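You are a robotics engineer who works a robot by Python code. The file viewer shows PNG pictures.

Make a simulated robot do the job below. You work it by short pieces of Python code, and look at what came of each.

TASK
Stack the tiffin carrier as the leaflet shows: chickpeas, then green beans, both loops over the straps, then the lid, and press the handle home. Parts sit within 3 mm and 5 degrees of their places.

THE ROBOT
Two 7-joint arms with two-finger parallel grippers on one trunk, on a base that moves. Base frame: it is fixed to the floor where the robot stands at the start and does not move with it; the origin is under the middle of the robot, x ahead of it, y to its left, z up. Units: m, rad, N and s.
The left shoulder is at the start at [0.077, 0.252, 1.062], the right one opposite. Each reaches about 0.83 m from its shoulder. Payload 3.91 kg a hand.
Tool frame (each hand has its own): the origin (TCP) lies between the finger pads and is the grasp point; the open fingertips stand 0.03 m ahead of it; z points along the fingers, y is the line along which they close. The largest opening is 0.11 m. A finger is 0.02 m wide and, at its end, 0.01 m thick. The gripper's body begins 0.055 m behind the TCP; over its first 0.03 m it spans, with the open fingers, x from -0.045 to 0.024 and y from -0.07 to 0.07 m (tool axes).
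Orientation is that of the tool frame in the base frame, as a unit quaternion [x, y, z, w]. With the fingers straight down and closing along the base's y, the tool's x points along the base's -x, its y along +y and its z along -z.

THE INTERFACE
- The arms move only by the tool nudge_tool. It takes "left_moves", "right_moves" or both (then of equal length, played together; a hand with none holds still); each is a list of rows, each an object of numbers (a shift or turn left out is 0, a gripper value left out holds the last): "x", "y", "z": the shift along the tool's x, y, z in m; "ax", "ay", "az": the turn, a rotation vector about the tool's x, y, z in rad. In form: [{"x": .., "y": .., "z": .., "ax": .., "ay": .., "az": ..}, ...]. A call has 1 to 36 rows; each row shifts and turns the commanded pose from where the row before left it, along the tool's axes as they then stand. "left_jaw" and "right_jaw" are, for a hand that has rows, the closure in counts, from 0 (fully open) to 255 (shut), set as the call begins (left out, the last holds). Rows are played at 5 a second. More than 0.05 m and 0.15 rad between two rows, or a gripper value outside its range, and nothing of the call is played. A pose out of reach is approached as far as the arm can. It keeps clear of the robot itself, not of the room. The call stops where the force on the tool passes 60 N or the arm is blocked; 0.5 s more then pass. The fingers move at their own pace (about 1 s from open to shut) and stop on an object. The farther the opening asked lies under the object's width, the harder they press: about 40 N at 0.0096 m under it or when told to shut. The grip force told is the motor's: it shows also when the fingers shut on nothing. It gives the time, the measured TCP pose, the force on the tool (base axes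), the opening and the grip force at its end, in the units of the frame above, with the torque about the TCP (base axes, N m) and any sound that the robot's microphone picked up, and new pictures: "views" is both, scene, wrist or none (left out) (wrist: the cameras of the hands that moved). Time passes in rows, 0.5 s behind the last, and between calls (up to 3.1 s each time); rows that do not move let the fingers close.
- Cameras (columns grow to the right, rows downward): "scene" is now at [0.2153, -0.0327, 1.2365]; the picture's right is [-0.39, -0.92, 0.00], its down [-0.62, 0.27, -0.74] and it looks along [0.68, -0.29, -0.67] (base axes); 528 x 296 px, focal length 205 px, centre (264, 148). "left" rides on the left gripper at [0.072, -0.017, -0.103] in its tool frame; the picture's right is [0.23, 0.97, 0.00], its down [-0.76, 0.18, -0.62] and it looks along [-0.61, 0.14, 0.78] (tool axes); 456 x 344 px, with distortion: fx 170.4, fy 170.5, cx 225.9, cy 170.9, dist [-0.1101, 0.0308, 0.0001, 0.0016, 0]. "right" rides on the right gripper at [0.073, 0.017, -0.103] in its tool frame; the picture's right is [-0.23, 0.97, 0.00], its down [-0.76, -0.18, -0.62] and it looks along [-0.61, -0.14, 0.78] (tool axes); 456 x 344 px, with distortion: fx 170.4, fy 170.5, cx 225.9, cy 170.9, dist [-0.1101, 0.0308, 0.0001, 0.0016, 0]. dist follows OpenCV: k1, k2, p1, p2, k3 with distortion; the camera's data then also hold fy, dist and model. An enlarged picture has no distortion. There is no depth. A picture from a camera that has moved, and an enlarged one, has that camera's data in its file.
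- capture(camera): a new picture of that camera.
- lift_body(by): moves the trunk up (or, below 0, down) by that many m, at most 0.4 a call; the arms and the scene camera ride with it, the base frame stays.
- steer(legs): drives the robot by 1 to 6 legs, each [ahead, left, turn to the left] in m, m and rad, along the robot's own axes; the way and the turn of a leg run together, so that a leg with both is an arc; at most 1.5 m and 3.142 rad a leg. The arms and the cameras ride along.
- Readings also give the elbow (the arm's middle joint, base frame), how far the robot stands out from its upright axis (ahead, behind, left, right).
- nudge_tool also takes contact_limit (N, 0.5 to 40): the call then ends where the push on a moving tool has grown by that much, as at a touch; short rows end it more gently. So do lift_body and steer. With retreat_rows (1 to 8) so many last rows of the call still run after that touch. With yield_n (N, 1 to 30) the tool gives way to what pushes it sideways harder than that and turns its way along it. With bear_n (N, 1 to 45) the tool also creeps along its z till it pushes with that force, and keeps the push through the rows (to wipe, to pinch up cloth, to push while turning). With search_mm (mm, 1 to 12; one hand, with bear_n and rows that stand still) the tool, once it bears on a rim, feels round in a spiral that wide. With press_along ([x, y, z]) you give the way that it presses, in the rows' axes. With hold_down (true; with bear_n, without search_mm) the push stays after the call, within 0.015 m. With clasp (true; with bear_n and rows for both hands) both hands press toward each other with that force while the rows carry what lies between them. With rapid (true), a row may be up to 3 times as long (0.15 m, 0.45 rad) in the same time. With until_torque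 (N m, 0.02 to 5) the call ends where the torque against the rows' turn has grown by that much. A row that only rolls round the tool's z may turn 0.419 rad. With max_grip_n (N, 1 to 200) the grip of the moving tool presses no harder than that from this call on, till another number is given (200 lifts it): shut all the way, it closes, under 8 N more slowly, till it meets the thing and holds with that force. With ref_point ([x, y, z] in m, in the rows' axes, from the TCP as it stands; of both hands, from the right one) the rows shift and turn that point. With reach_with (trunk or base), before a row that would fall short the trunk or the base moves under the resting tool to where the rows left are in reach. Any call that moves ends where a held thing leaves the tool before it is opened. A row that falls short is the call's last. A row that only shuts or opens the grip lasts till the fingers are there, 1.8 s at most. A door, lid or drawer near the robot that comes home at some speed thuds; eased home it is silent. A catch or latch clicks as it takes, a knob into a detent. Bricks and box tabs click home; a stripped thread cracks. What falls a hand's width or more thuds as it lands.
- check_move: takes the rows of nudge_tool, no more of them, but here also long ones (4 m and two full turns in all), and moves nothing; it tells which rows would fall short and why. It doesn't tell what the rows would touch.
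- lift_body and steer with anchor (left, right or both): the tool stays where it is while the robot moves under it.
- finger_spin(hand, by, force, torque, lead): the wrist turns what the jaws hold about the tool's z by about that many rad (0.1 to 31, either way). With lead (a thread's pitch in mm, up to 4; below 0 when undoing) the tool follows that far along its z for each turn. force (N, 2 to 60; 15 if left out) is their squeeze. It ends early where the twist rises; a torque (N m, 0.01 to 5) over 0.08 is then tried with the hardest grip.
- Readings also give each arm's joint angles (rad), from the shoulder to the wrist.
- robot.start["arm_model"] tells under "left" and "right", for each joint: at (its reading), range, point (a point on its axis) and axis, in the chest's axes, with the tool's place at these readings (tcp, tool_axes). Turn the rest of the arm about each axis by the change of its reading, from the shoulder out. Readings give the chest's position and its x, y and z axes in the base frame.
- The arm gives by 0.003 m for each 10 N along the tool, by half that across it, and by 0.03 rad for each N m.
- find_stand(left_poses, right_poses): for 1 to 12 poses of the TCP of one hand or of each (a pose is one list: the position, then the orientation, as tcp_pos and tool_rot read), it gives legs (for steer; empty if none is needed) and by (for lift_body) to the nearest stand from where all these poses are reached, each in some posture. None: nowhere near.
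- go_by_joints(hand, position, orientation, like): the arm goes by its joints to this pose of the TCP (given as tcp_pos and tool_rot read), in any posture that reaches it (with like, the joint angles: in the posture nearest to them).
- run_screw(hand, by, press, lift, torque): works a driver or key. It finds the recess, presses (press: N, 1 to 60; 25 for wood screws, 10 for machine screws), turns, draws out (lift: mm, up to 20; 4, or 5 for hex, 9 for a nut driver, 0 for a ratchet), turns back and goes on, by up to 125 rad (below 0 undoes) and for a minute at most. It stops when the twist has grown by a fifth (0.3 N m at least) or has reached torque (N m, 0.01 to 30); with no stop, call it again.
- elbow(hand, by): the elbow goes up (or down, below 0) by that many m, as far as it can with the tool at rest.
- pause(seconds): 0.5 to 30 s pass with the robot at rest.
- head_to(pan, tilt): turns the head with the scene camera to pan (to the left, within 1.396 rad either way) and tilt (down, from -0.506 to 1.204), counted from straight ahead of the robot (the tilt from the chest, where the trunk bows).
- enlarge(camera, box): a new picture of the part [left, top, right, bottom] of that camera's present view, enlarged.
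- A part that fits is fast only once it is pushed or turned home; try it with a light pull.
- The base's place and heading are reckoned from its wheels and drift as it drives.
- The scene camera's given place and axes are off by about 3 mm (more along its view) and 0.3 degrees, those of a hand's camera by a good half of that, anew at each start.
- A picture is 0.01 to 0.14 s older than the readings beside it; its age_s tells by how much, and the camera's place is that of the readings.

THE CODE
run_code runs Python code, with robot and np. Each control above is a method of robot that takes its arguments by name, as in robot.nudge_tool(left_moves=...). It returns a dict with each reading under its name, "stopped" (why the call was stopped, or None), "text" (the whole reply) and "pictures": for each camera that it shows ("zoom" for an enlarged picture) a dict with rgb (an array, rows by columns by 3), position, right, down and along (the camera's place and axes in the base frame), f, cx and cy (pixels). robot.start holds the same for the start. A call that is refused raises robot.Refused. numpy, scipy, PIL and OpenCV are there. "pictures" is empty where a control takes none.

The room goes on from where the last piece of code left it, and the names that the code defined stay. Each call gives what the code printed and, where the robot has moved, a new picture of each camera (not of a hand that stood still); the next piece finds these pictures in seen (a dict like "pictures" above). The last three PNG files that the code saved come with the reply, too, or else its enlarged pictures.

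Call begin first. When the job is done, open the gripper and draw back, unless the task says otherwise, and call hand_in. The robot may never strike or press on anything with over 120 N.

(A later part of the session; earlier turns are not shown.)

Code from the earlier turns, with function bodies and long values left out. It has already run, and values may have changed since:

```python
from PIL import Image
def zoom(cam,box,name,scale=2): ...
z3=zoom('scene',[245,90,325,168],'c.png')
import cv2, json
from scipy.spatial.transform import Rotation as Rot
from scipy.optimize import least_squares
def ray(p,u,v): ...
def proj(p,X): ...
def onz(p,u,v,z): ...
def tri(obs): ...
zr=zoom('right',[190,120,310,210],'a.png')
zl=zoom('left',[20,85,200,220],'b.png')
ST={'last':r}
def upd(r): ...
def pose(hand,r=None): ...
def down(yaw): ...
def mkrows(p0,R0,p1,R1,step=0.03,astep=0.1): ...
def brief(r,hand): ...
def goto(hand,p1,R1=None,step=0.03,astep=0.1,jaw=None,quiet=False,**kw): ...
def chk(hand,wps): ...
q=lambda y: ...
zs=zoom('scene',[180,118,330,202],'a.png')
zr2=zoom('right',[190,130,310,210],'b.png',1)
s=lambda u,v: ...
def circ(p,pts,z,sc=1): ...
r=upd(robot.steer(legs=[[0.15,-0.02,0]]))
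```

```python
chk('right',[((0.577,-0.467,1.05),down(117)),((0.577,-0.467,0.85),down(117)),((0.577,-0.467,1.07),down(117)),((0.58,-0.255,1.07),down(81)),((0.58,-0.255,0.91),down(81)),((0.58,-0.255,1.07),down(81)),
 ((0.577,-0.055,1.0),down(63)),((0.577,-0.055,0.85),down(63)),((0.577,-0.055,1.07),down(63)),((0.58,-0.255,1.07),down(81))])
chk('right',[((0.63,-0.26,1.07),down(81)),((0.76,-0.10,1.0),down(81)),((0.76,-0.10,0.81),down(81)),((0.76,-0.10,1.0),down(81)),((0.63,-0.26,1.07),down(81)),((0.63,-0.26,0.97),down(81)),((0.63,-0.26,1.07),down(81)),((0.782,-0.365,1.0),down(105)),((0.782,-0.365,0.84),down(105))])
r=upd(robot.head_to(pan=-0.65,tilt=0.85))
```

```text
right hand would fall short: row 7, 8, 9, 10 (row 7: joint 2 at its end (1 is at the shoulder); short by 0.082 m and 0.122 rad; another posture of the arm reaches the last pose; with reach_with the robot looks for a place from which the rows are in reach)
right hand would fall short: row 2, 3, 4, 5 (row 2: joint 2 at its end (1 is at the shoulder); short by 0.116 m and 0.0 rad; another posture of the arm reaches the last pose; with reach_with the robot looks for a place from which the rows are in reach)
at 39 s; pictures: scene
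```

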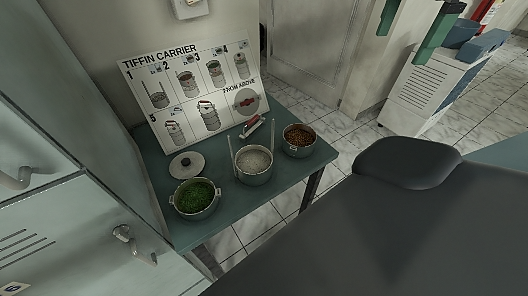

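```python
AM=robot.start['arm_model']
def fk(hand,qj,r=None,full=False):
    m=AM[hand]; r=r or ST['last']
    R=np.eye(3);t=np.zeros(3);pts=[]
    for i in range(7):
        a=np.array(m['axis'][i]);a=a/np.linalg.norm(a);p=np.array(m['point'][i])
        pts.append(R@p+t)
        Ri=Rot.from_rotvec(a*(qj[i]-m['at'][i])).as_matrix()
        t=R@(p-Ri@p)+t;R=R@Ri
    C=np.array(r['chest axes']).T;c=np.array(r['chest position'])
    P=C@(R@np.array(m['tcp'])+t)+c;Rm=C@R@np.array(m['tool_axes']).T
    if full: return P,Rot.from_matrix(Rm),np.array(pts)@C.T+c
    return P,Rot.from_matrix(Rm)
P,R,pts=fk('right',ST['last']['right_joint angles'],full=True);print(P,R.as_quat(),pts)
def ik(hand,p,R,q0,w=0.003):
    rg=np.array(AM[hand]['range']);mid=rg.mean(1);hw=(rg[:,1]-rg[:,0])/2
    def f(qj):
        P,Rm=fk(hand,qj)
        return np.r_[(P-p)*3,(Rm*R.inv()).as_rotvec(),w*((qj-mid)/hw)**4]
    s=least_squares(f,np.clip(q0,rg[:,0]+1e-3,rg[:,1]-1e-3),bounds=(rg[:,0],rg[:,1]))
    return s.x,np.linalg.norm(s.fun[:6])
keys=[((0.577,-0.467,1.07),117),((0.577,-0.467,0.85),117),((0.58,-0.255,1.07),81),((0.58,-0.255,0.91),81),((0.577,-0.055,0.85),63),((0.577,-0.055,1.0),63),((0.76,-0.10,0.81),81),((0.63,-0.26,1.07),81),((0.782,-0.365,0.84),105)]
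for q0 in ([2.419,0.6,1.379,1.546,1.295,-1.843,0.],[2.419,0.6,-1.379,1.546,-1.295,1.843,0.],[2.419,0.6,1.379,1.546,-1.295,1.843,0.],[2.419,0.6,-1.379,1.546,1.295,-1.843,0.]):
    print(q0)
    qq=np.array(q0)
    for p,y in keys:
        qq,e=ik('right',np.array(p),down(y),qq); print(p,y,qq.round(2),round(e,4),fk('right',qq,full=True)[2][3])
```

```text
[ 0.481  -0.4881  1.1796] [-0.5004  0.8658  0.0003 -0.0002] [[ 0.2127 -0.2015  1.1419]
 [ 0.2128 -0.2715  1.1419]
 [ 0.1987 -0.361   1.1838]
 [ 0.1934 -0.569   1.2926]
 [ 0.2895 -0.56    1.328 ]
 [ 0.4811 -0.4882  1.3697]
 [ 0.4811 -0.4881  1.3146]]
[2.419, 0.6, 1.379, 1.546, 1.295, -1.843, 0.0]
(0.577, -0.467, 1.07) 117 [ 2.36  1.36 -1.6   1.87  1.73 -1.84 -1.51] 0.0 [ 0.3075 -0.5903  1.1738]
(0.577, -0.467, 0.85) 117 [ 1.61  1.37 -1.41  1.88  1.42 -1.36 -1.52] 0.0 [ 0.3028 -0.5914  1.1076]
(0.58, -0.255, 1.07) 81 [ 2.41  0.92 -1.66  2.04  1.88 -1.66 -0.29] 0.0 [ 0.4229 -0.5181  1.2234]
(0.58, -0.255, 0.91) 81 [ 2.02  0.94 -1.7   2.1   1.5  -1.46 -0.25] 0.0 [ 0.4321 -0.5234  1.1365]
(0.577, -0.055, 0.85) 63 [ 1.92  0.34 -1.76  1.84  1.41 -1.38  0.43] 0.0 [ 0.534  -0.3543  1.1017]
(0.577, -0.055, 1.0) 63 [ 2.26  0.35 -1.68  1.88  1.77 -1.48  0.4 ] 0.0 [ 0.5273 -0.3587  1.2132]
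(0.76, -0.1, 0.81) 81 [ 1.79  0.18 -1.61  1.    1.42 -1.38 -0.58] 0.0 [ 0.536  -0.3027  1.0632]
(0.63, -0.26, 1.07) 81 [ 2.4   0.85 -1.7   1.85  1.85 -1.65 -0.42] 0.0 [ 0.4402 -0.501   1.2268]
(0.782, -0.365, 0.84) 105 [ 1.83  0.65 -1.57  1.02  1.5  -1.39 -1.45] 0.0 [ 0.4905 -0.4489  1.0869]
[2.419, 0.6, -1.379, 1.546, -1.295, 1.843, 0.0]
(0.577, -0.467, 1.07) 117 [ 2.37  1.36 -1.6   1.86 -1.41  1.84  1.63] 0.0 [ 0.3074 -0.5902  1.1742]
(0.577, -0.467, 0.85) 117 [ 1.64  1.37 -1.44  1.88 -1.72  1.36  1.63] 0.0 [ 0.3032 -0.5914  1.1093]
(0.58, -0.255, 1.07) 81 [ 2.5   0.91 -1.77  2.04 -1.24  1.61  2.84] 0.0 [ 0.4177 -0.5166  1.2395]
(0.58, -0.255, 0.91) 81 [ 1.98  0.95 -1.65  2.1  -1.65  1.48  2.89] 0.0 [ 0.4314 -0.5239  1.1293]
(0.577, -0.055, 0.85) 63 [ 1.1   0.14 -0.83  1.78 -2.5   2.01  3.  ] 0.1306 [ 0.4287 -0.2968  0.8882]
(0.577, -0.055, 1.0) 63 [ 1.6   0.23 -0.94  1.62 -1.98  2.01  3.  ] 0.3405 [ 0.5198 -0.3221  1.0201]
(0.76, -0.1, 0.81) 81 [ 1.8   0.18 -1.63  1.   -1.7   1.37  2.56] 0.0 [ 0.5367 -0.3025  1.0661]
(0.63, -0.26, 1.07) 81 [ 2.47  0.84 -1.79  1.85 -1.26  1.61  2.71] 0.0 [ 0.4364 -0.4995  1.24  ]
(0.782, -0.365, 0.84) 105 [ 1.86  0.65 -1.63  1.02 -1.6   1.36  1.69] 0.0 [ 0.4919 -0.4487  1.0938]
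[2.419, 0.6, 1.379, 1.546, -1.295, 1.843, 0.0]
(0.577, -0.467, 1.07) 117 [ 2.66 -0.36  1.94  1.87  1.03  1.32 -0.23] 0.0 [ 0.4789 -0.1811  1.3226]
(0.577, -0.467, 0.85) 117 [ 2.33 -0.22  2.23  1.88  1.44  0.93 -0.42] 0.0 [ 0.5335 -0.2205  1.2207]
(0.58, -0.255, 1.07) 81 [ 2.97 -0.4   2.57  1.83  0.77  1.16  0.97] 0.243 [ 0.4177 -0.1562  1.3793]
(0.58, -0.255, 0.91) 81 [ 2.68 -0.4   2.57  2.    1.19  0.87  0.6 ] 0.2319 [ 0.4771 -0.1561  1.3107]
(0.577, -0.055, 0.85) 63 [ 1.79 -0.4   2.57  0.03  0.55  1.59  2.43] 0.5635 [ 0.5103 -0.1561  1.0428]
(0.577, -0.055, 1.0) 63 [ 2.14 -0.4   2.57  0.03  0.69  1.92  2.44] 0.595 [ 0.5262 -0.1561  1.1521]
(0.76, -0.1, 0.81) 81 [ 1.78 -0.31  1.5   0.03  1.57  1.4   2.01] 0.1314 [ 0.5291 -0.198   1.0632]
(0.63, -0.26, 1.07) 81 [ 2.27 -0.03  2.57  0.03  0.58  2.01  1.74] 0.5506 [ 0.5423 -0.2759  1.1972]
(0.782, -0.365, 0.84) 105 [1.84 0.14 1.55 0.03 1.63 1.45 1.13] 0.1393 [ 0.5321 -0.3487  1.0809]
[2.419, 0.6, -1.379, 1.546, 1.295, -1.843, 0.0]
(0.577, -0.467, 1.07) 117 [ 2.36  1.36 -1.6   1.87  1.73 -1.84 -1.51] 0.0 [ 0.3075 -0.5903  1.1739]
(0.577, -0.467, 0.85) 117 [ 1.61  1.37 -1.41  1.88  1.42 -1.36 -1.52] 0.0 [ 0.3028 -0.5914  1.1076]
(0.58, -0.255, 1.07) 81 [ 2.41  0.92 -1.66  2.04  1.88 -1.66 -0.29] 0.0 [ 0.4229 -0.5181  1.2234]
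(0.58, -0.255, 0.91) 81 [ 2.02  0.94 -1.7   2.1   1.5  -1.46 -0.25] 0.0 [ 0.4321 -0.5234  1.1365]
(0.577, -0.055, 0.85) 63 [ 1.92  0.34 -1.76  1.84  1.41 -1.38  0.43] 0.0 [ 0.534  -0.3543  1.1017]
(0.577, -0.055, 1.0) 63 [ 2.26  0.35 -1.68  1.88  1.77 -1.48  0.4 ] 0.0 [ 0.5273 -0.3587  1.2132]
(0.76, -0.1, 0.81) 81 [ 1.79  0.18 -1.61  1.    1.42 -1.38 -0.58] 0.0 [ 0.536  -0.3027  1.0632]
(0.63, -0.26, 1.07) 81 [ 2.4   0.85 -1.7   1.85  1.85 -1.65 -0.42] 0.0 [ 0.4402 -0.501   1.2268]
(0.782, -0.365, 0.84) 105 [ 1.83  0.65 -1.57  1.02  1.5  -1.39 -1.45] 0.0 [ 0.4905 -0.4489  1.0869]
at 39 s; pictures: none, as the robot has not moved
```

```python
qq,e=ik('right',np.array([0.55,-0.50,1.13]),down(81),np.array([2.36,1.36,-1.6,1.87,1.73,-1.84,-1.0]));print(qq,e)
r=upd(robot.go_by_joints(hand='right',position=[0.55,-0.50,1.13],orientation=[float(v) for v in down(81).as_quat()],like=[float(v) for v in qq]));print(r['text'])
chk('right',[((0.577,-0.467,1.05),down(117)),((0.577,-0.467,0.85),down(117)),((0.577,-0.467,1.07),down(117)),((0.58,-0.255,1.07),down(81)),((0.58,-0.255,0.91),down(81)),((0.58,-0.255,1.07),down(81)),
 ((0.577,-0.055,1.0),down(63)),((0.577,-0.055,0.85),down(63)),((0.577,-0.055,1.07),down(63)),((0.58,-0.255,1.07),down(81))])
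chk('right',[((0.63,-0.26,1.07),down(81)),((0.76,-0.10,1.0),down(81)),((0.76,-0.10,0.81),down(81)),((0.76,-0.10,1.0),down(81)),((0.63,-0.26,1.07),down(81)),((0.63,-0.26,0.97),down(81)),((0.63,-0.26,1.07),down(81)),((0.782,-0.365,1.0),down(105)),((0.782,-0.365,0.84),down(105))])
```

```text
[ 2.5577  1.397  -1.6192  1.8028  1.7812 -2.0071 -0.9619] 2.9010989869144384e-05
time_s: 43.6
left_tcp_pos: [0.3293, 0.5811, 1.0276]
left_tool_rot: [-0.422, 0.907, 0.0, 0.001]
left_force: [-0.9, 0.3, -0.1]
left_moment: [0.04, -0.01, 0.0]
left_gripper_width: 0.1102
left_gripper_force: 0.1
left_joint angles: [1.395, 2.363, -1.141, 2.086, -1.208, 1.321, -2.499]
left_elbow: [0.0457, 0.4874, 1.2832]
right_tcp_pos: [0.5485, -0.4994, 1.1289]
right_tool_rot: [-0.65, 0.76, 0.001, -0.002]
right_force: [0.7, 0.4, -0.7]
right_moment: [-0.01, 0.01, 0.0]
right_gripper_width: 0.1101
right_gripper_force: 0.0
right_joint angles: [2.524, 1.398, -1.588, 1.805, 1.778, -2.011, -0.96]
right_elbow: [0.2866, -0.5963, 1.1859]
trunk travel left (down, up): [-0.406, 0.109]
robot x, y, heading: [0.1501, -0.0204, -0.0]
stands out: [0.47, 0.289, 0.655, 0.638]
chest position: [0.1943, -0.0195, 1.1511]
chest axes: [[0.8973, 0.0014, -0.4415], [-0.0016, 1.0, 0.0], [0.4415, 0.0007, 0.8973]]
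head pan, tilt: [-0.649, 0.852]
every row is in reach
every row is in reach
at 44 s; pictures: scene, right
```

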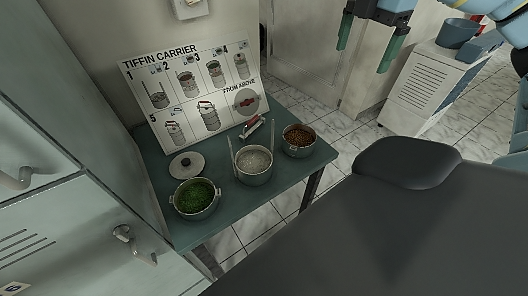

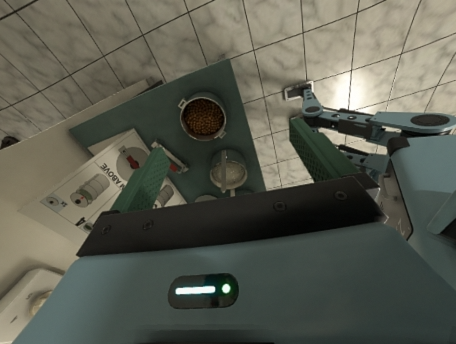

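```python
def cap(cam='right'):
    r=robot.capture(camera=cam); return r['pictures'][cam]
def zoomat(cam,X,hw,p=None):
    p=p or cap(cam)
    H,W=p['rgb'].shape[:2]
    u,v=proj(p,np.array(X,float))[0]; hh=hw*H/W
    u=np.clip(u,hw,W-hw);v=np.clip(v,hh,H-hh)
    r=robot.enlarge(camera=cam,box=[int(round(u-hw)),int(round(v-hh)),int(round(u+hw)),int(round(v+hh))])
    z=r['pictures']['zoom']; z['tcp']=pose('right'); z['cam']=cam
    return z
def sheet(ps,name,cols=3,sc=1):
    ims=[p['rgb'] if isinstance(p,dict) else p for p in ps]
    ims=[cv2.resize(i,None,fx=sc,fy=sc,interpolation=cv2.INTER_CUBIC) for i in ims]
    h=max(i.shape[0] for i in ims);w=max(i.shape[1] for i in ims)
    rows=(len(ims)+cols-1)//cols
    M=np.zeros((rows*h,cols*w,3),np.uint8)
    for k,i in enumerate(ims): M[k//cols*h:k//cols*h+i.shape[0],k%cols*w:k%cols*w+i.shape[1]]=i
    Image.fromarray(M).save(name)
def settle(hand='right',t=0.5):
    return upd(robot.pause(seconds=t))
B0=np.array([0.632,-0.264,0.845]);C0=np.array([0.626,-0.445,0.84]);G0=np.array([0.628,-0.08,0.84])
TR=np.array([0.622,-0.324,0.973]);TL=np.array([0.641,-0.204,0.973])
V=[]
for p,y in [((0.62,-0.40,1.06),81),((0.60,-0.33,1.06),150),((0.66,-0.22,1.06),150),((0.63,-0.20,1.06),81),((0.66,-0.26,1.06),10),((0.58,-0.27,1.06),-30)]:
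    r=goto('right',p,down(y),quiet=True); r=settle(); brief(r,'right')
    raw=cap(); raw['tcp']=pose('right')
    V.append(dict(raw=raw,B=zoomat('right',B0,60,raw),C=zoomat('right',C0,60,raw),TR=zoomat('right',TR,38,raw),TL=zoomat('right',TL,38,raw)))
sheet([v['raw'] for v in V],'a.png');sheet([v['B'] for v in V],'b.png');sheet([v['C'] for v in V],'c.png')
```

```text
right t 45.7 p [ 0.6226 -0.4017  1.0624] yaw 81.08 z [ 0.  0. -1.] F [0.4, 0.3, -0.3] M [-0.01, 0.04, 0.01] w 0.1101 g 0.0 stop None
right t 49.2 p [ 0.6008 -0.329   1.0593] yaw 149.87 z [ 0.0058 -0.0016 -1.    ] F [-0.3, -0.9, -0.2] M [-0.01, -0.02, -0.02] w 0.1101 g 0.0 stop None
right t 51.1 p [ 0.6585 -0.2199  1.0589] yaw 149.87 z [-0.0014  0.0025 -1.    ] F [0.8, 0.5, 0.8] M [0.01, 0.0, 0.01] w 0.1101 g 0.1 stop None
right t 54.6 p [ 0.6299 -0.1992  1.0613] yaw 81.08 z [ 0.  0. -1.] F [-0.2, 0.5, -0.6] M [-0.01, -0.02, 0.01] w 0.1101 g 0.1 stop None
right t 58.1 p [ 0.661  -0.2611  1.0609] yaw 10.10 z [-0.0023  0.0038 -1.    ] F [0.4, 0.5, -0.2] M [-0.04, 0.01, -0.01] w 0.1101 g 0.1 stop None
right t 60.4 p [ 0.5792 -0.269   1.0592] yaw -30.27 z [ 0.0014 -0.0025 -1.    ] F [0.1, -1.4, -0.1] M [0.03, -0.01, -0.03] w 0.1101 g 0.0 stop None
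at 60 s; pictures: scene, right, a.png, b.png, c.png
```

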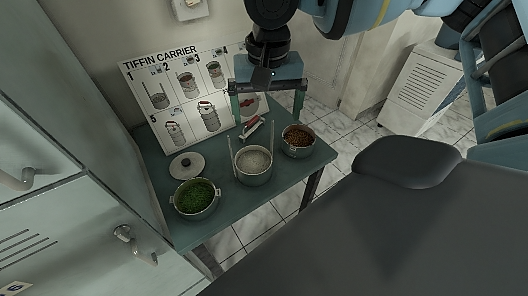

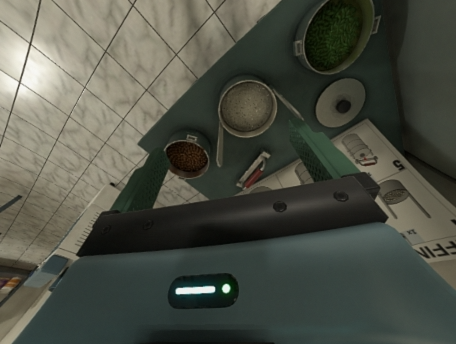

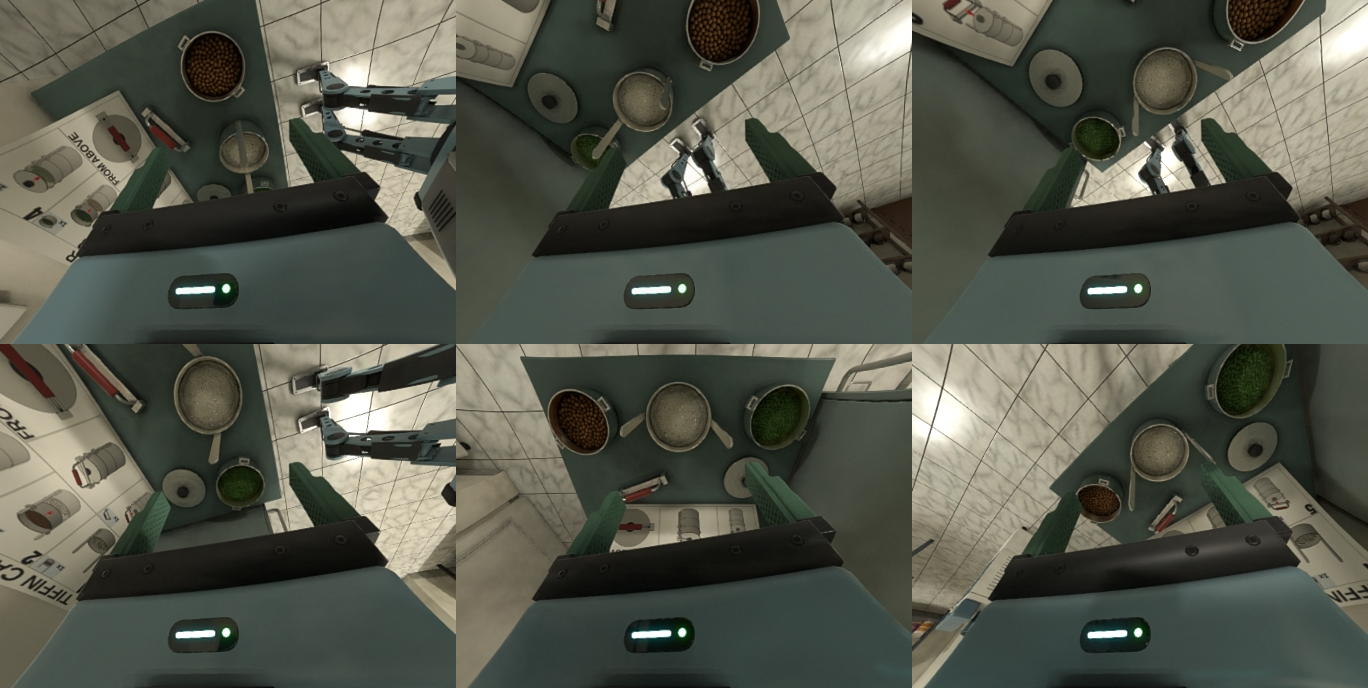

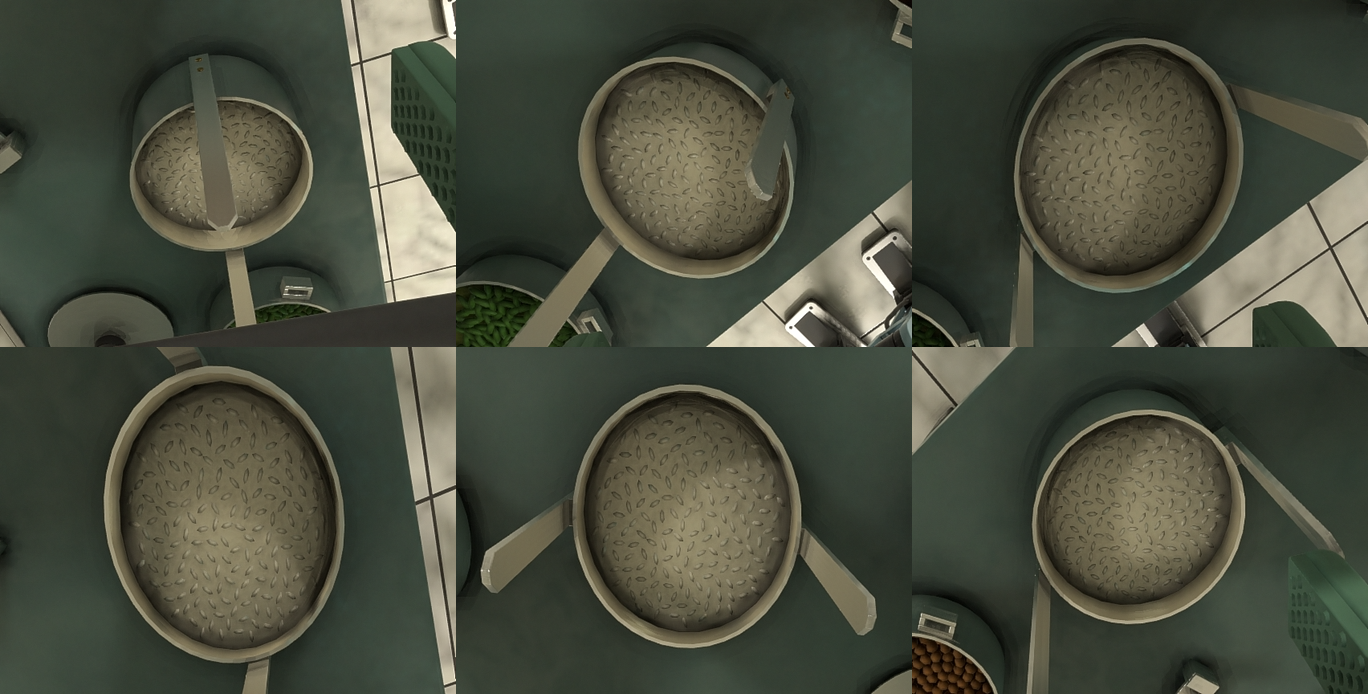

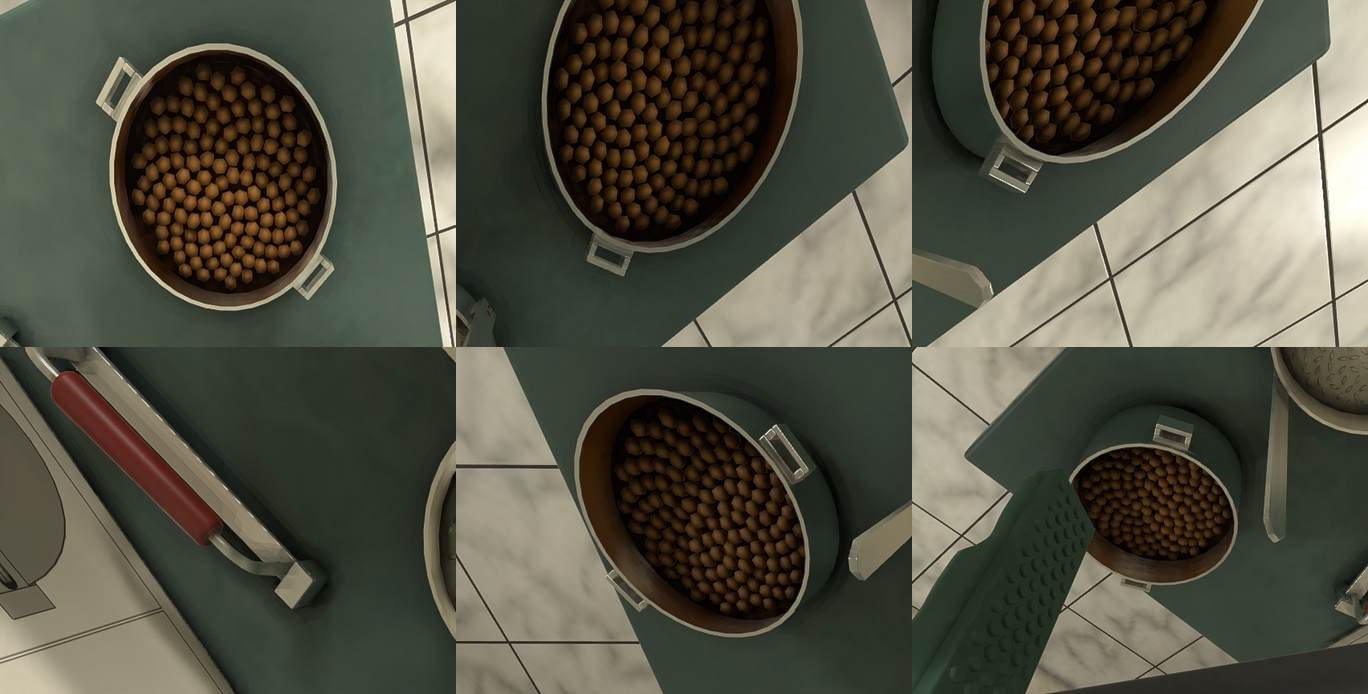

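```python
from scipy.ndimage import map_coordinates, gaussian_filter
def corr(p,c):
    # c: 3 shift + 3 rotvec in the camera's own axes
    A=np.array([p['right'],p['down'],p['along']]).T
    U,_,Vt=np.linalg.svd(A);A=U@Vt
    q=dict(p);q['position']=np.array(p['position'])+A@c[:3]
    A2=A@Rot.from_rotvec(c[3:6]).as_matrix()
    q['right'],q['down'],q['along']=A2.T
    return q
def rim_edges(p,c,R,span=0.006,n=90,Rm=np.eye(3),thr=4.0):
    g=gaussian_filter(p['rgb'][:,:,0].astype(float),0.7);H,W=g.shape
    out=[];rs=np.linspace(R-span,R+span,81)
    for a in np.linspace(0,2*np.pi,n,endpoint=False):
        X=c+np.outer(rs,Rm@np.array([np.cos(a),np.sin(a),0]));uv=proj(p,X)
        if uv.min()<2 or uv[:,0].max()>W-3 or uv[:,1].max()>H-3: continue
        pr=map_coordinates(g,[uv[:,1],uv[:,0]],order=1)
        d=np.gradient(pr)/np.linalg.norm(np.gradient(uv,axis=0),axis=1)
        d=gaussian_filter(d,1.5);k=np.argmin(d)
        if 0<k<80 and d[k]<-thr: out.append(uv[k])
    return np.array(out).reshape(-1,2)
def plane_pts(p,uv,c,nrm=np.array([0,0,1.])):
    D=np.array(p['along'])+np.outer((uv[:,0]-p['cx'])/p['f'],p['right'])+np.outer((uv[:,1]-p['cy'])/p['f'],p['down'])
    o=np.array(p['position']);t=((c-o)@nrm)/(D@nrm)
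    return o+D*t[:,None]
items=[(v['B'],0) for v in V]+[(v['C'],1) for i,v in enumerate(V) if i!=3]
x=np.r_[np.zeros(6),B0,C0,0.055,0.055]
for it,span in enumerate([0.009,0.005,0.003,0.002]):
    E=[rim_edges(corr(p,x[:6]),x[6+3*k:9+3*k],x[12+k],span) for p,k in items]
    def f(x):
        res=[]
        for (p,k),e in zip(items,E):
            c=x[6+3*k:9+3*k];P=plane_pts(corr(p,x[:6]),e,c)
            res.append((np.linalg.norm(P-c,axis=1)-x[12+k])/0.0003/3)
        return np.r_[np.concatenate(res),x[:3]/0.002,x[3:6]/0.003]
    s_=least_squares(f,x,loss='soft_l1',f_scale=0.5,x_scale=0.001);x=s_.x
    print(x,np.median(np.abs(s_.fun))*0.9)
for (p,k),e in zip(items,E):
    c=x[6+3*k:9+3*k];P=plane_pts(corr(p,x[:6]),e,c)
    s2=least_squares(lambda y:np.linalg.norm(P[:,:2]-y[:2],axis=1)-y[2],np.r_[c[:2],0.055],loss='soft_l1',f_scale=0.0002)
    print(k,len(e),(s2.x-np.r_[c[:2],x[12+k]])*1000,np.median(np.abs(s2.fun))*1000)
sheet([v['TR'] for v in V],'a.png');sheet([v['TL'] for v in V],'b.png')
```

```text
[ 0.0008  0.0033  0.0012  0.0064  0.0035 -0.0027  0.6343 -0.2624  0.8464
  0.6294 -0.4414  0.8403  0.055   0.0548] 0.35710332746522605
[ 0.001   0.0026  0.0013  0.0048  0.0031 -0.003   0.6343 -0.2624  0.8461
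  0.6294 -0.4412  0.8402  0.055   0.0548] 0.35677222087732857
[ 0.0011  0.0024  0.0014  0.0045  0.0029 -0.003   0.6343 -0.2624  0.8461
  0.6294 -0.4413  0.8401  0.055   0.0548] 0.3556600490669283
[ 0.0009  0.0026  0.0013  0.0048  0.0032 -0.0027  0.6343 -0.2624  0.8461
  0.6294 -0.4413  0.8401  0.055   0.0547] 0.3618098469109002
0 87 [ 0.1876  0.8921 -0.1589] 0.10427490998577565
0 85 [-0.606  -1.0621 -0.1524] 0.07338282716667921
0 90 [ 0.3642 -0.0026  0.0169] 0.058707564850955796
0 90 [0.4644 0.0714 0.2126] 0.059030752392653235
0 90 [-0.253   0.3861 -0.0197] 0.05791317050150499
0 90 [-0.3905 -0.4661 -0.0229] 0.08087321276321197
1 86 [0.3191 0.528  0.2108] 0.0680877825070085
1 58 [-0.3143 -1.2221  0.0951] 0.05475545743231433
1 42 [ 0.9294 -0.2301  0.0723] 0.057469508889400334
1 90 [0.0112 0.0672 0.1687] 0.07229719477623922
1 71 [-0.3284  0.0094 -0.1191] 0.11838098531792574
at 60 s; pictures: a.png, b.png
```

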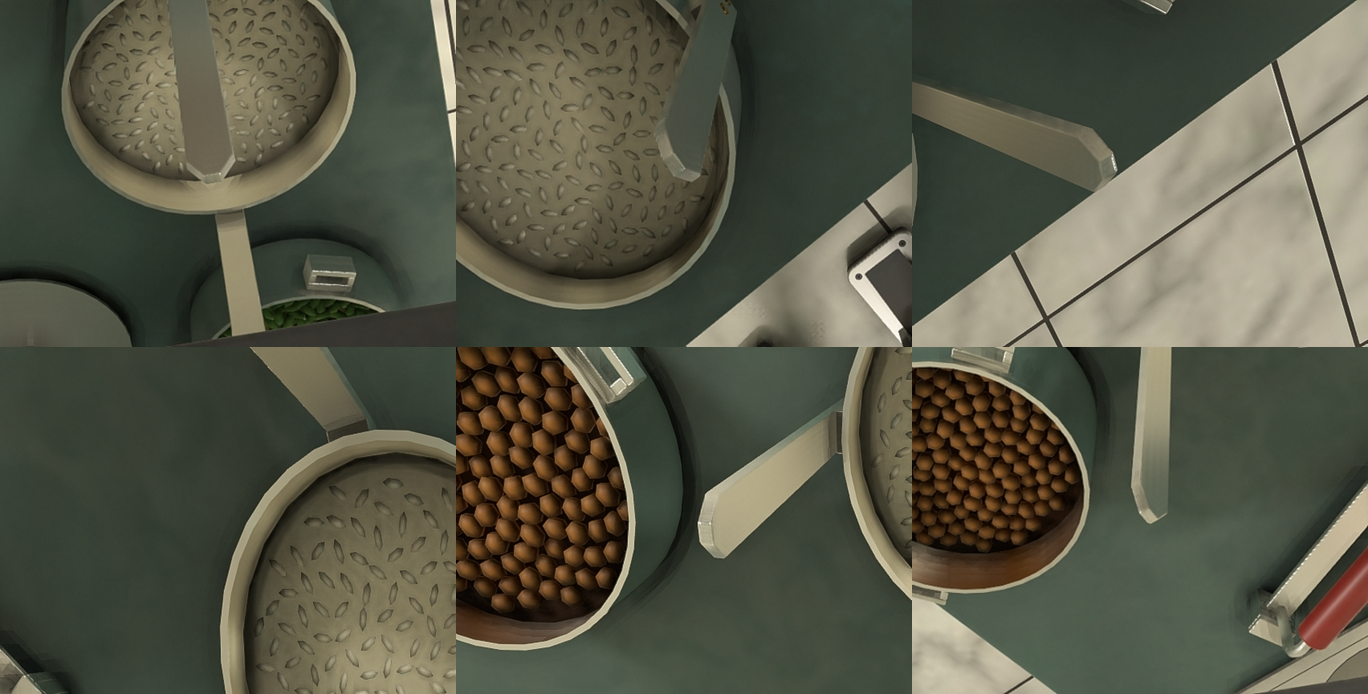

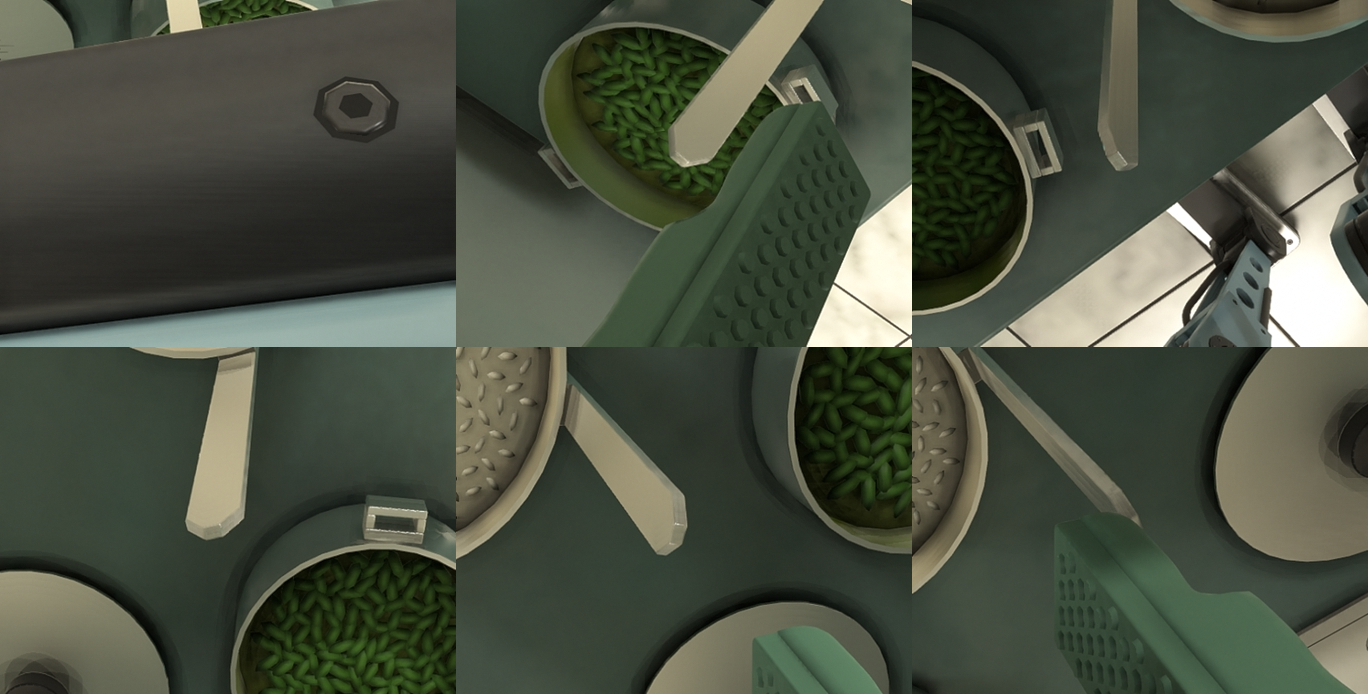

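```python
CC=x[:6].copy();B0=x[6:9].copy();C0=x[9:12].copy()
cr=lambda p:corr(p,CC)
TR,e=tri([(cr(V[0]['TR']),211,179),(cr(V[1]['TR']),230,176),(cr(V[2]['TR']),202,162),(cr(V[4]['TR']),250,186),(cr(V[5]['TR']),237,172)]);print(TR,e)
TL,e=tri([(cr(V[1]['TL']),226,162),(cr(V[2]['TL']),212,165),(cr(V[3]['TL']),213,187),(cr(V[4]['TL']),224,189)]);print(TL,e)
print((TR+TL)/2,np.linalg.norm(TL-TR),np.degrees(np.arctan2(*(TL-TR)[[1,0]])),B0)
def crop(p,u,v,h=40,sc=6,marks=None,grid=True):
    u=int(round(u));v=int(round(v))
    im=cv2.copyMakeBorder(p['rgb'],h,h,h,h,cv2.BORDER_CONSTANT)[max(v,0):v+2*h,max(u,0):u+2*h]
    im=cv2.resize(im,None,fx=sc,fy=sc,interpolation=cv2.INTER_CUBIC).copy()
    if grid:
        for a in range((u-h)//10*10+10,u+h,10):
            X=int((a-(u-h)+0.5)*sc);cv2.line(im,(X,0),(X,8),(255,255,0),1);cv2.putText(im,str(a),(X-12,20),0,0.35,(255,255,0),1)
        for a in range((v-h)//10*10+10,v+h,10):
            Y=int((a-(v-h)+0.5)*sc);cv2.line(im,(0,Y),(8,Y),(255,255,0),1);cv2.putText(im,str(a),(10,Y+4),0,0.35,(255,255,0),1)
    if marks is not None:
        for m in marks:
            cv2.circle(im,(int((m[0]-(u-h)+0.5)*sc),int((m[1]-(v-h)+0.5)*sc)),2,(255,0,0),-1)
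    return im
sheet([crop(V[0]['C'],120,90,sc=5),crop(V[0]['C'],314,276,sc=5),crop(V[1]['C'],153,254,sc=5),crop(V[2]['C'],100,167,sc=5),crop(V[4]['C'],330,105,sc=5),crop(V[5]['C'],260,88,sc=5)],'a.png')
L=[]
for i,k,T in [(0,'TR',TR),(1,'TR',TR),(4,'TR',TR),(1,'TL',TL),(3,'TL',TL),(4,'TL',TL)]:
    uv=proj(cr(V[i][k]),T);L.append(crop(V[i][k],*uv[0],sc=5,marks=uv))
sheet(L,'b.png')
```

```text
[ 0.6241 -0.3222  0.9736] [0.001, 0.0038, 0.0011, 0.0018, 0.0007]
[ 0.6429 -0.2027  0.9728] [0.0024, 0.0009, 0.0016, 0.0016]
[ 0.6335 -0.2625  0.9732] 0.12094944817504061 81.0550324117426 [ 0.6343 -0.2624  0.8461]
at 60 s; pictures: a.png, b.png
```

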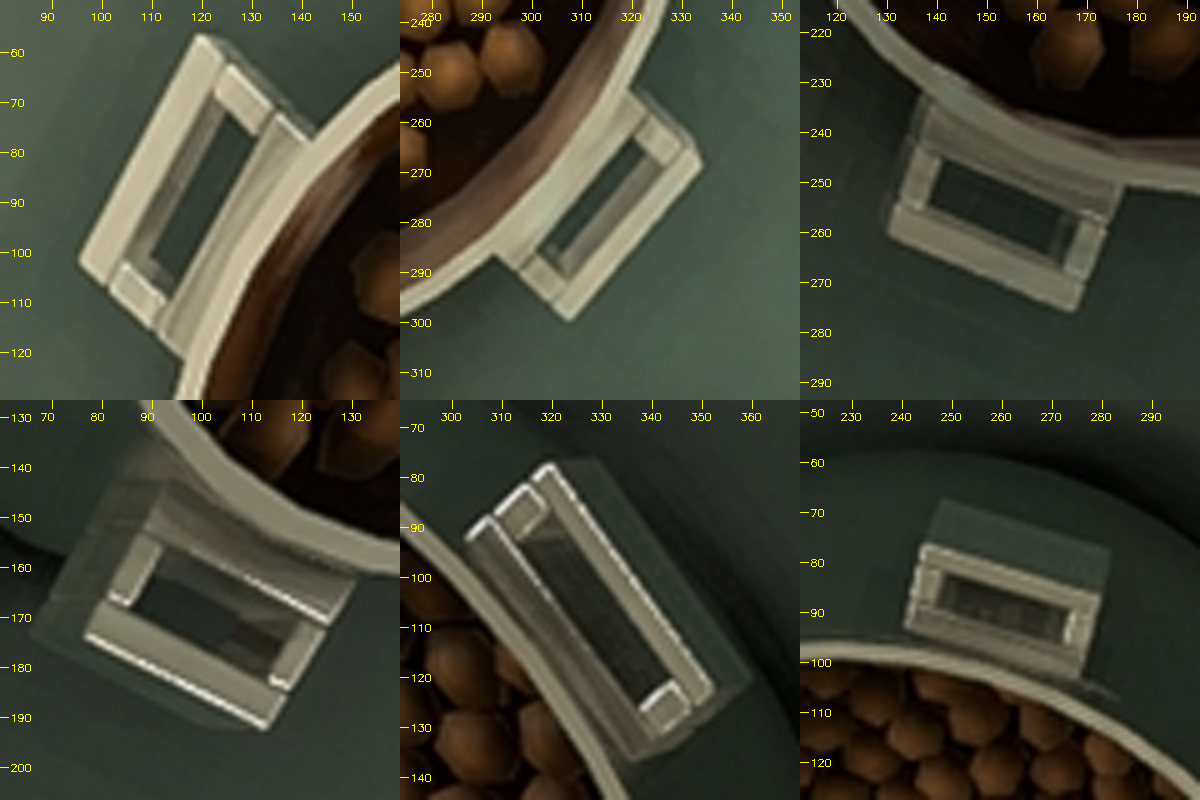

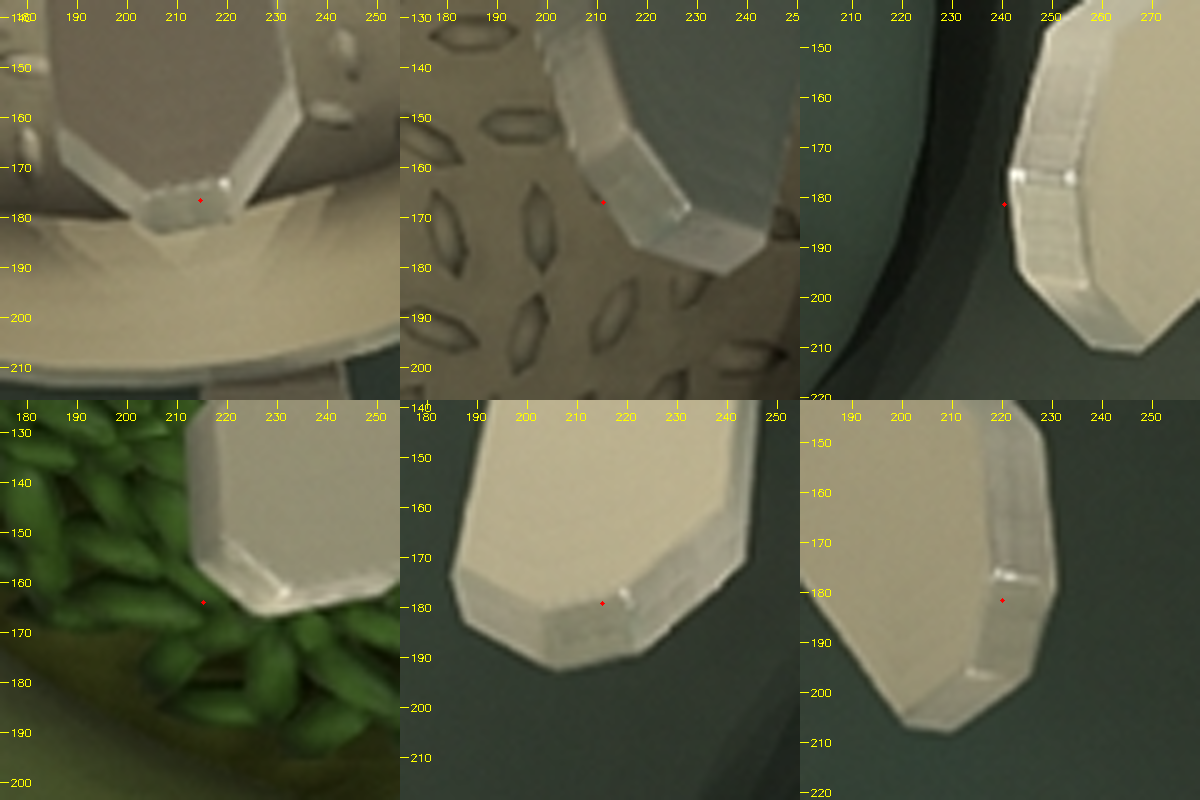

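```python
obs={'TR':[(0,'TR',212,178),(1,'TR',217.5,163.5),(4,'TR',249,187),(2,'TR',202,162),(5,'TR',238,172)],
     'TL':[(1,'TL',223,159),(3,'TL',212.5,185),(4,'TL',222.5,187),(2,'TL',212,165)],
     'A1':[(0,'C',334,268),(1,'C',167.5,276),(2,'C',113,192.5),(4,'C',319.5,77),(5,'C',244,76)],
     'A2':[(0,'C',307.5,299.5),(1,'C',130,260),(2,'C',76.5,174),(4,'C',352.5,124),(5,'C',279.5,86.5)]}
names=list(obs)
vidx=list(range(6))+[0,1,2,4,5]
P0=np.concatenate([tri([(cr(V[i][k]),u,v) for i,k,u,v in obs[n]])[0] for n in names])
y0=np.r_[x,P0,np.zeros(36)]
def f2(y):
    res=[];cv_=lambda i:y[:6]+y[26+6*i:32+6*i]
    for (p,k),e,i in zip(items,E,vidx):
        c=y[6+3*k:9+3*k];P=plane_pts(corr(p,cv_(i)),e,c)
        res.append((np.linalg.norm(P-c,axis=1)-y[12+k])/0.0005)
    for j,n in enumerate(names):
        for i,k,u,v in obs[n]:
            res.append((proj(corr(V[i][k],cv_(i)),y[14+3*j:17+3*j])[0]-[u,v])/1.2)
    return np.r_[np.concatenate(res),y[:3]/0.002,y[3:6]/0.003,(y[26:].reshape(6,6)/np.array([.0005]*3+[.0015]*3)).ravel()]
s_=least_squares(f2,y0,loss='soft_l1',x_scale=0.001);y=s_.x
print(y[:6],y[6:9],y[9:12],y[12:14]);print(y[14:26].reshape(4,3));print(y[26:].reshape(6,6)*1000)
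cov=np.linalg.inv(s_.jac.T@s_.jac);print(np.sqrt(np.diag(cov))[:20]*1000)
CC=y[:6].copy();B0=y[6:9].copy();C0=y[9:12].copy();TR,TL,A1,A2=y[14:26].reshape(4,3).copy()
print((TR+TL)/2,np.linalg.norm(TL-TR),np.degrees(np.arctan2(*(TL-TR)[[1,0]])))
am=(A1+A2)/2;print('loop w',np.linalg.norm(A1-A2),'r out',np.linalg.norm((am-C0)[:2]),'ang',np.degrees(np.arctan2(*(am-C0)[[1,0]])),'dz',am[2]-C0[2])
pv=corr(V[1]['C'],CC+y[32:38]);H=np.array([onz(pv,u,v,am[2]) for u,v in [(139,245),(166,255.5),(162.5,266.5),(135.5,255)]])
ax=(am-C0)*[1,1,0];ax/=np.linalg.norm(ax);print((H-C0)@ax,(H-C0)@np.cross([0,0,1],ax))
pv=corr(V[0]['C'],CC+y[26:32]);Bm=np.mean([onz(pv,u,v,am[2]) for u,v in [(95.5,101),(119,56)]],0);print(Bm,np.degrees(np.arctan2(*(am-Bm)[[1,0]])))
pv=corr(V[0]['TR'],CC+y[26:32]);print('strap w',np.linalg.norm(onz(pv,186,162,0.968)-onz(pv,233,152,0.968)),'tip w',np.linalg.norm(onz(pv,203,175,0.973)-onz(pv,220,172,0.973)),'t',np.linalg.norm(onz(pv,220,172,0.973)-onz(pv,222,181,0.973)))
```

```text
[-0.0003  0.0007  0.0006 -0.0015  0.0048  0.0014] [ 0.6343 -0.2624  0.8474] [ 0.6293 -0.4412  0.8404] [0.0548 0.0548]
[[ 0.625  -0.3224  0.9725]
 [ 0.6435 -0.2034  0.9734]
 [ 0.5898 -0.3879  0.8361]
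 [ 0.6083 -0.3782  0.8364]]
[[ 0.1528 -0.4891 -0.0473  0.6132  0.4218 -0.6877]
 [-0.5335  0.4369 -0.5404 -1.362  -1.388  -1.4633]
 [ 0.0396  0.0656  0.5188  0.1484  0.943   1.287 ]
 [ 0.1345 -0.4246  0.1352  0.0804  0.1702 -0.1327]
 [-0.4133  0.5176 -0.1939  0.0215 -0.2477  0.2851]
 [ 0.4936 -0.0382  0.1442 -0.1514  0.5631  1.042 ]]
[0.4796 1.407  1.7111 1.1114 2.1058 2.3476 0.4074 0.3692 2.5669 0.6383
 0.8046 2.5713 0.2339 0.2317 0.411  0.4244 2.3257 0.4569 0.563  2.438 ]
[ 0.6342 -0.2629  0.973 ] 0.12049376807713108 81.14159540170388
loop w 0.020801488079533303 r out 0.06555744021400574 ang 117.47910358827738 dz -0.004173114804320255
[0.0582 0.0578 0.0627 0.0626] [-0.0086  0.0059  0.0062 -0.0086]
[ 0.6594 -0.4997  0.8362] 117.3791779315662
strap w 0.011587915545081519 tip w 0.004107498460699119 t 0.0028003955873985476
at 60 s; pictures: none, as the robot has not moved
```

```python
def fine(hand,p,R,n=3,tol=0.0006,**kw):
    p=np.array(p,float)
    for i in range(n):
        p0,R0=pose(hand)
        if np.linalg.norm(p0-p)<tol and (R0.inv()*R).magnitude()<0.005: break
        goto(hand,p,R,quiet=True,**kw); settle(hand)
    brief(ST['last'],hand)
def ty(yaw): return down(yaw).apply([0,1,0])
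yawC=117.4
PC=C0+0.054*ty(yawC);print(PC)
r=goto('right',(0.58,-0.42,1.05),down(yawC),jaw=255)
r=goto('right',(PC[0],PC[1],0.90),down(yawC))
fine('right',(PC[0],PC[1],0.885),down(yawC))
raw=cap();za=zoomat('right',C0,90,raw);zb=zoomat('scene',C0+[-0.02,0,0],45)
sheet([za],'a.png',1,2);sheet([zb],'b.png',1,2)
```

```text
[ 0.5813 -0.4661  0.8404]
right t 65.9 p [ 0.5801 -0.4205  1.0492] yaw 117.58 z [-0.0017  0.001  -1.    ] F [-0.1, -0.2, -0.1] M [0.02, -0.02, 0.01] w 0.0 g 30.8 stop None
    ["right joints allow a turn about the tool's z of: [4.363, -1.571]"]
right t 67.6 p [ 0.5802 -0.4662  0.8994] yaw 117.48 z [-0.001  -0.0017 -1.    ] F [-0.2, -0.1, 0.0] M [-0.03, -0.01, 0.01] w 0.0 g 30.7 stop None
    ["right joints allow a turn about the tool's z of: [4.363, -1.396]"]
right t 70.8 p [ 0.582  -0.4665  0.8835] yaw 117.23 z [ 0.0017 -0.001  -1.    ] F [-1.2, -0.1, 0.1] M [-0.03, 0.0, -0.01] w 0.0 g 31.0 stop None
at 71 s; pictures: scene, right, a.png, b.png
```

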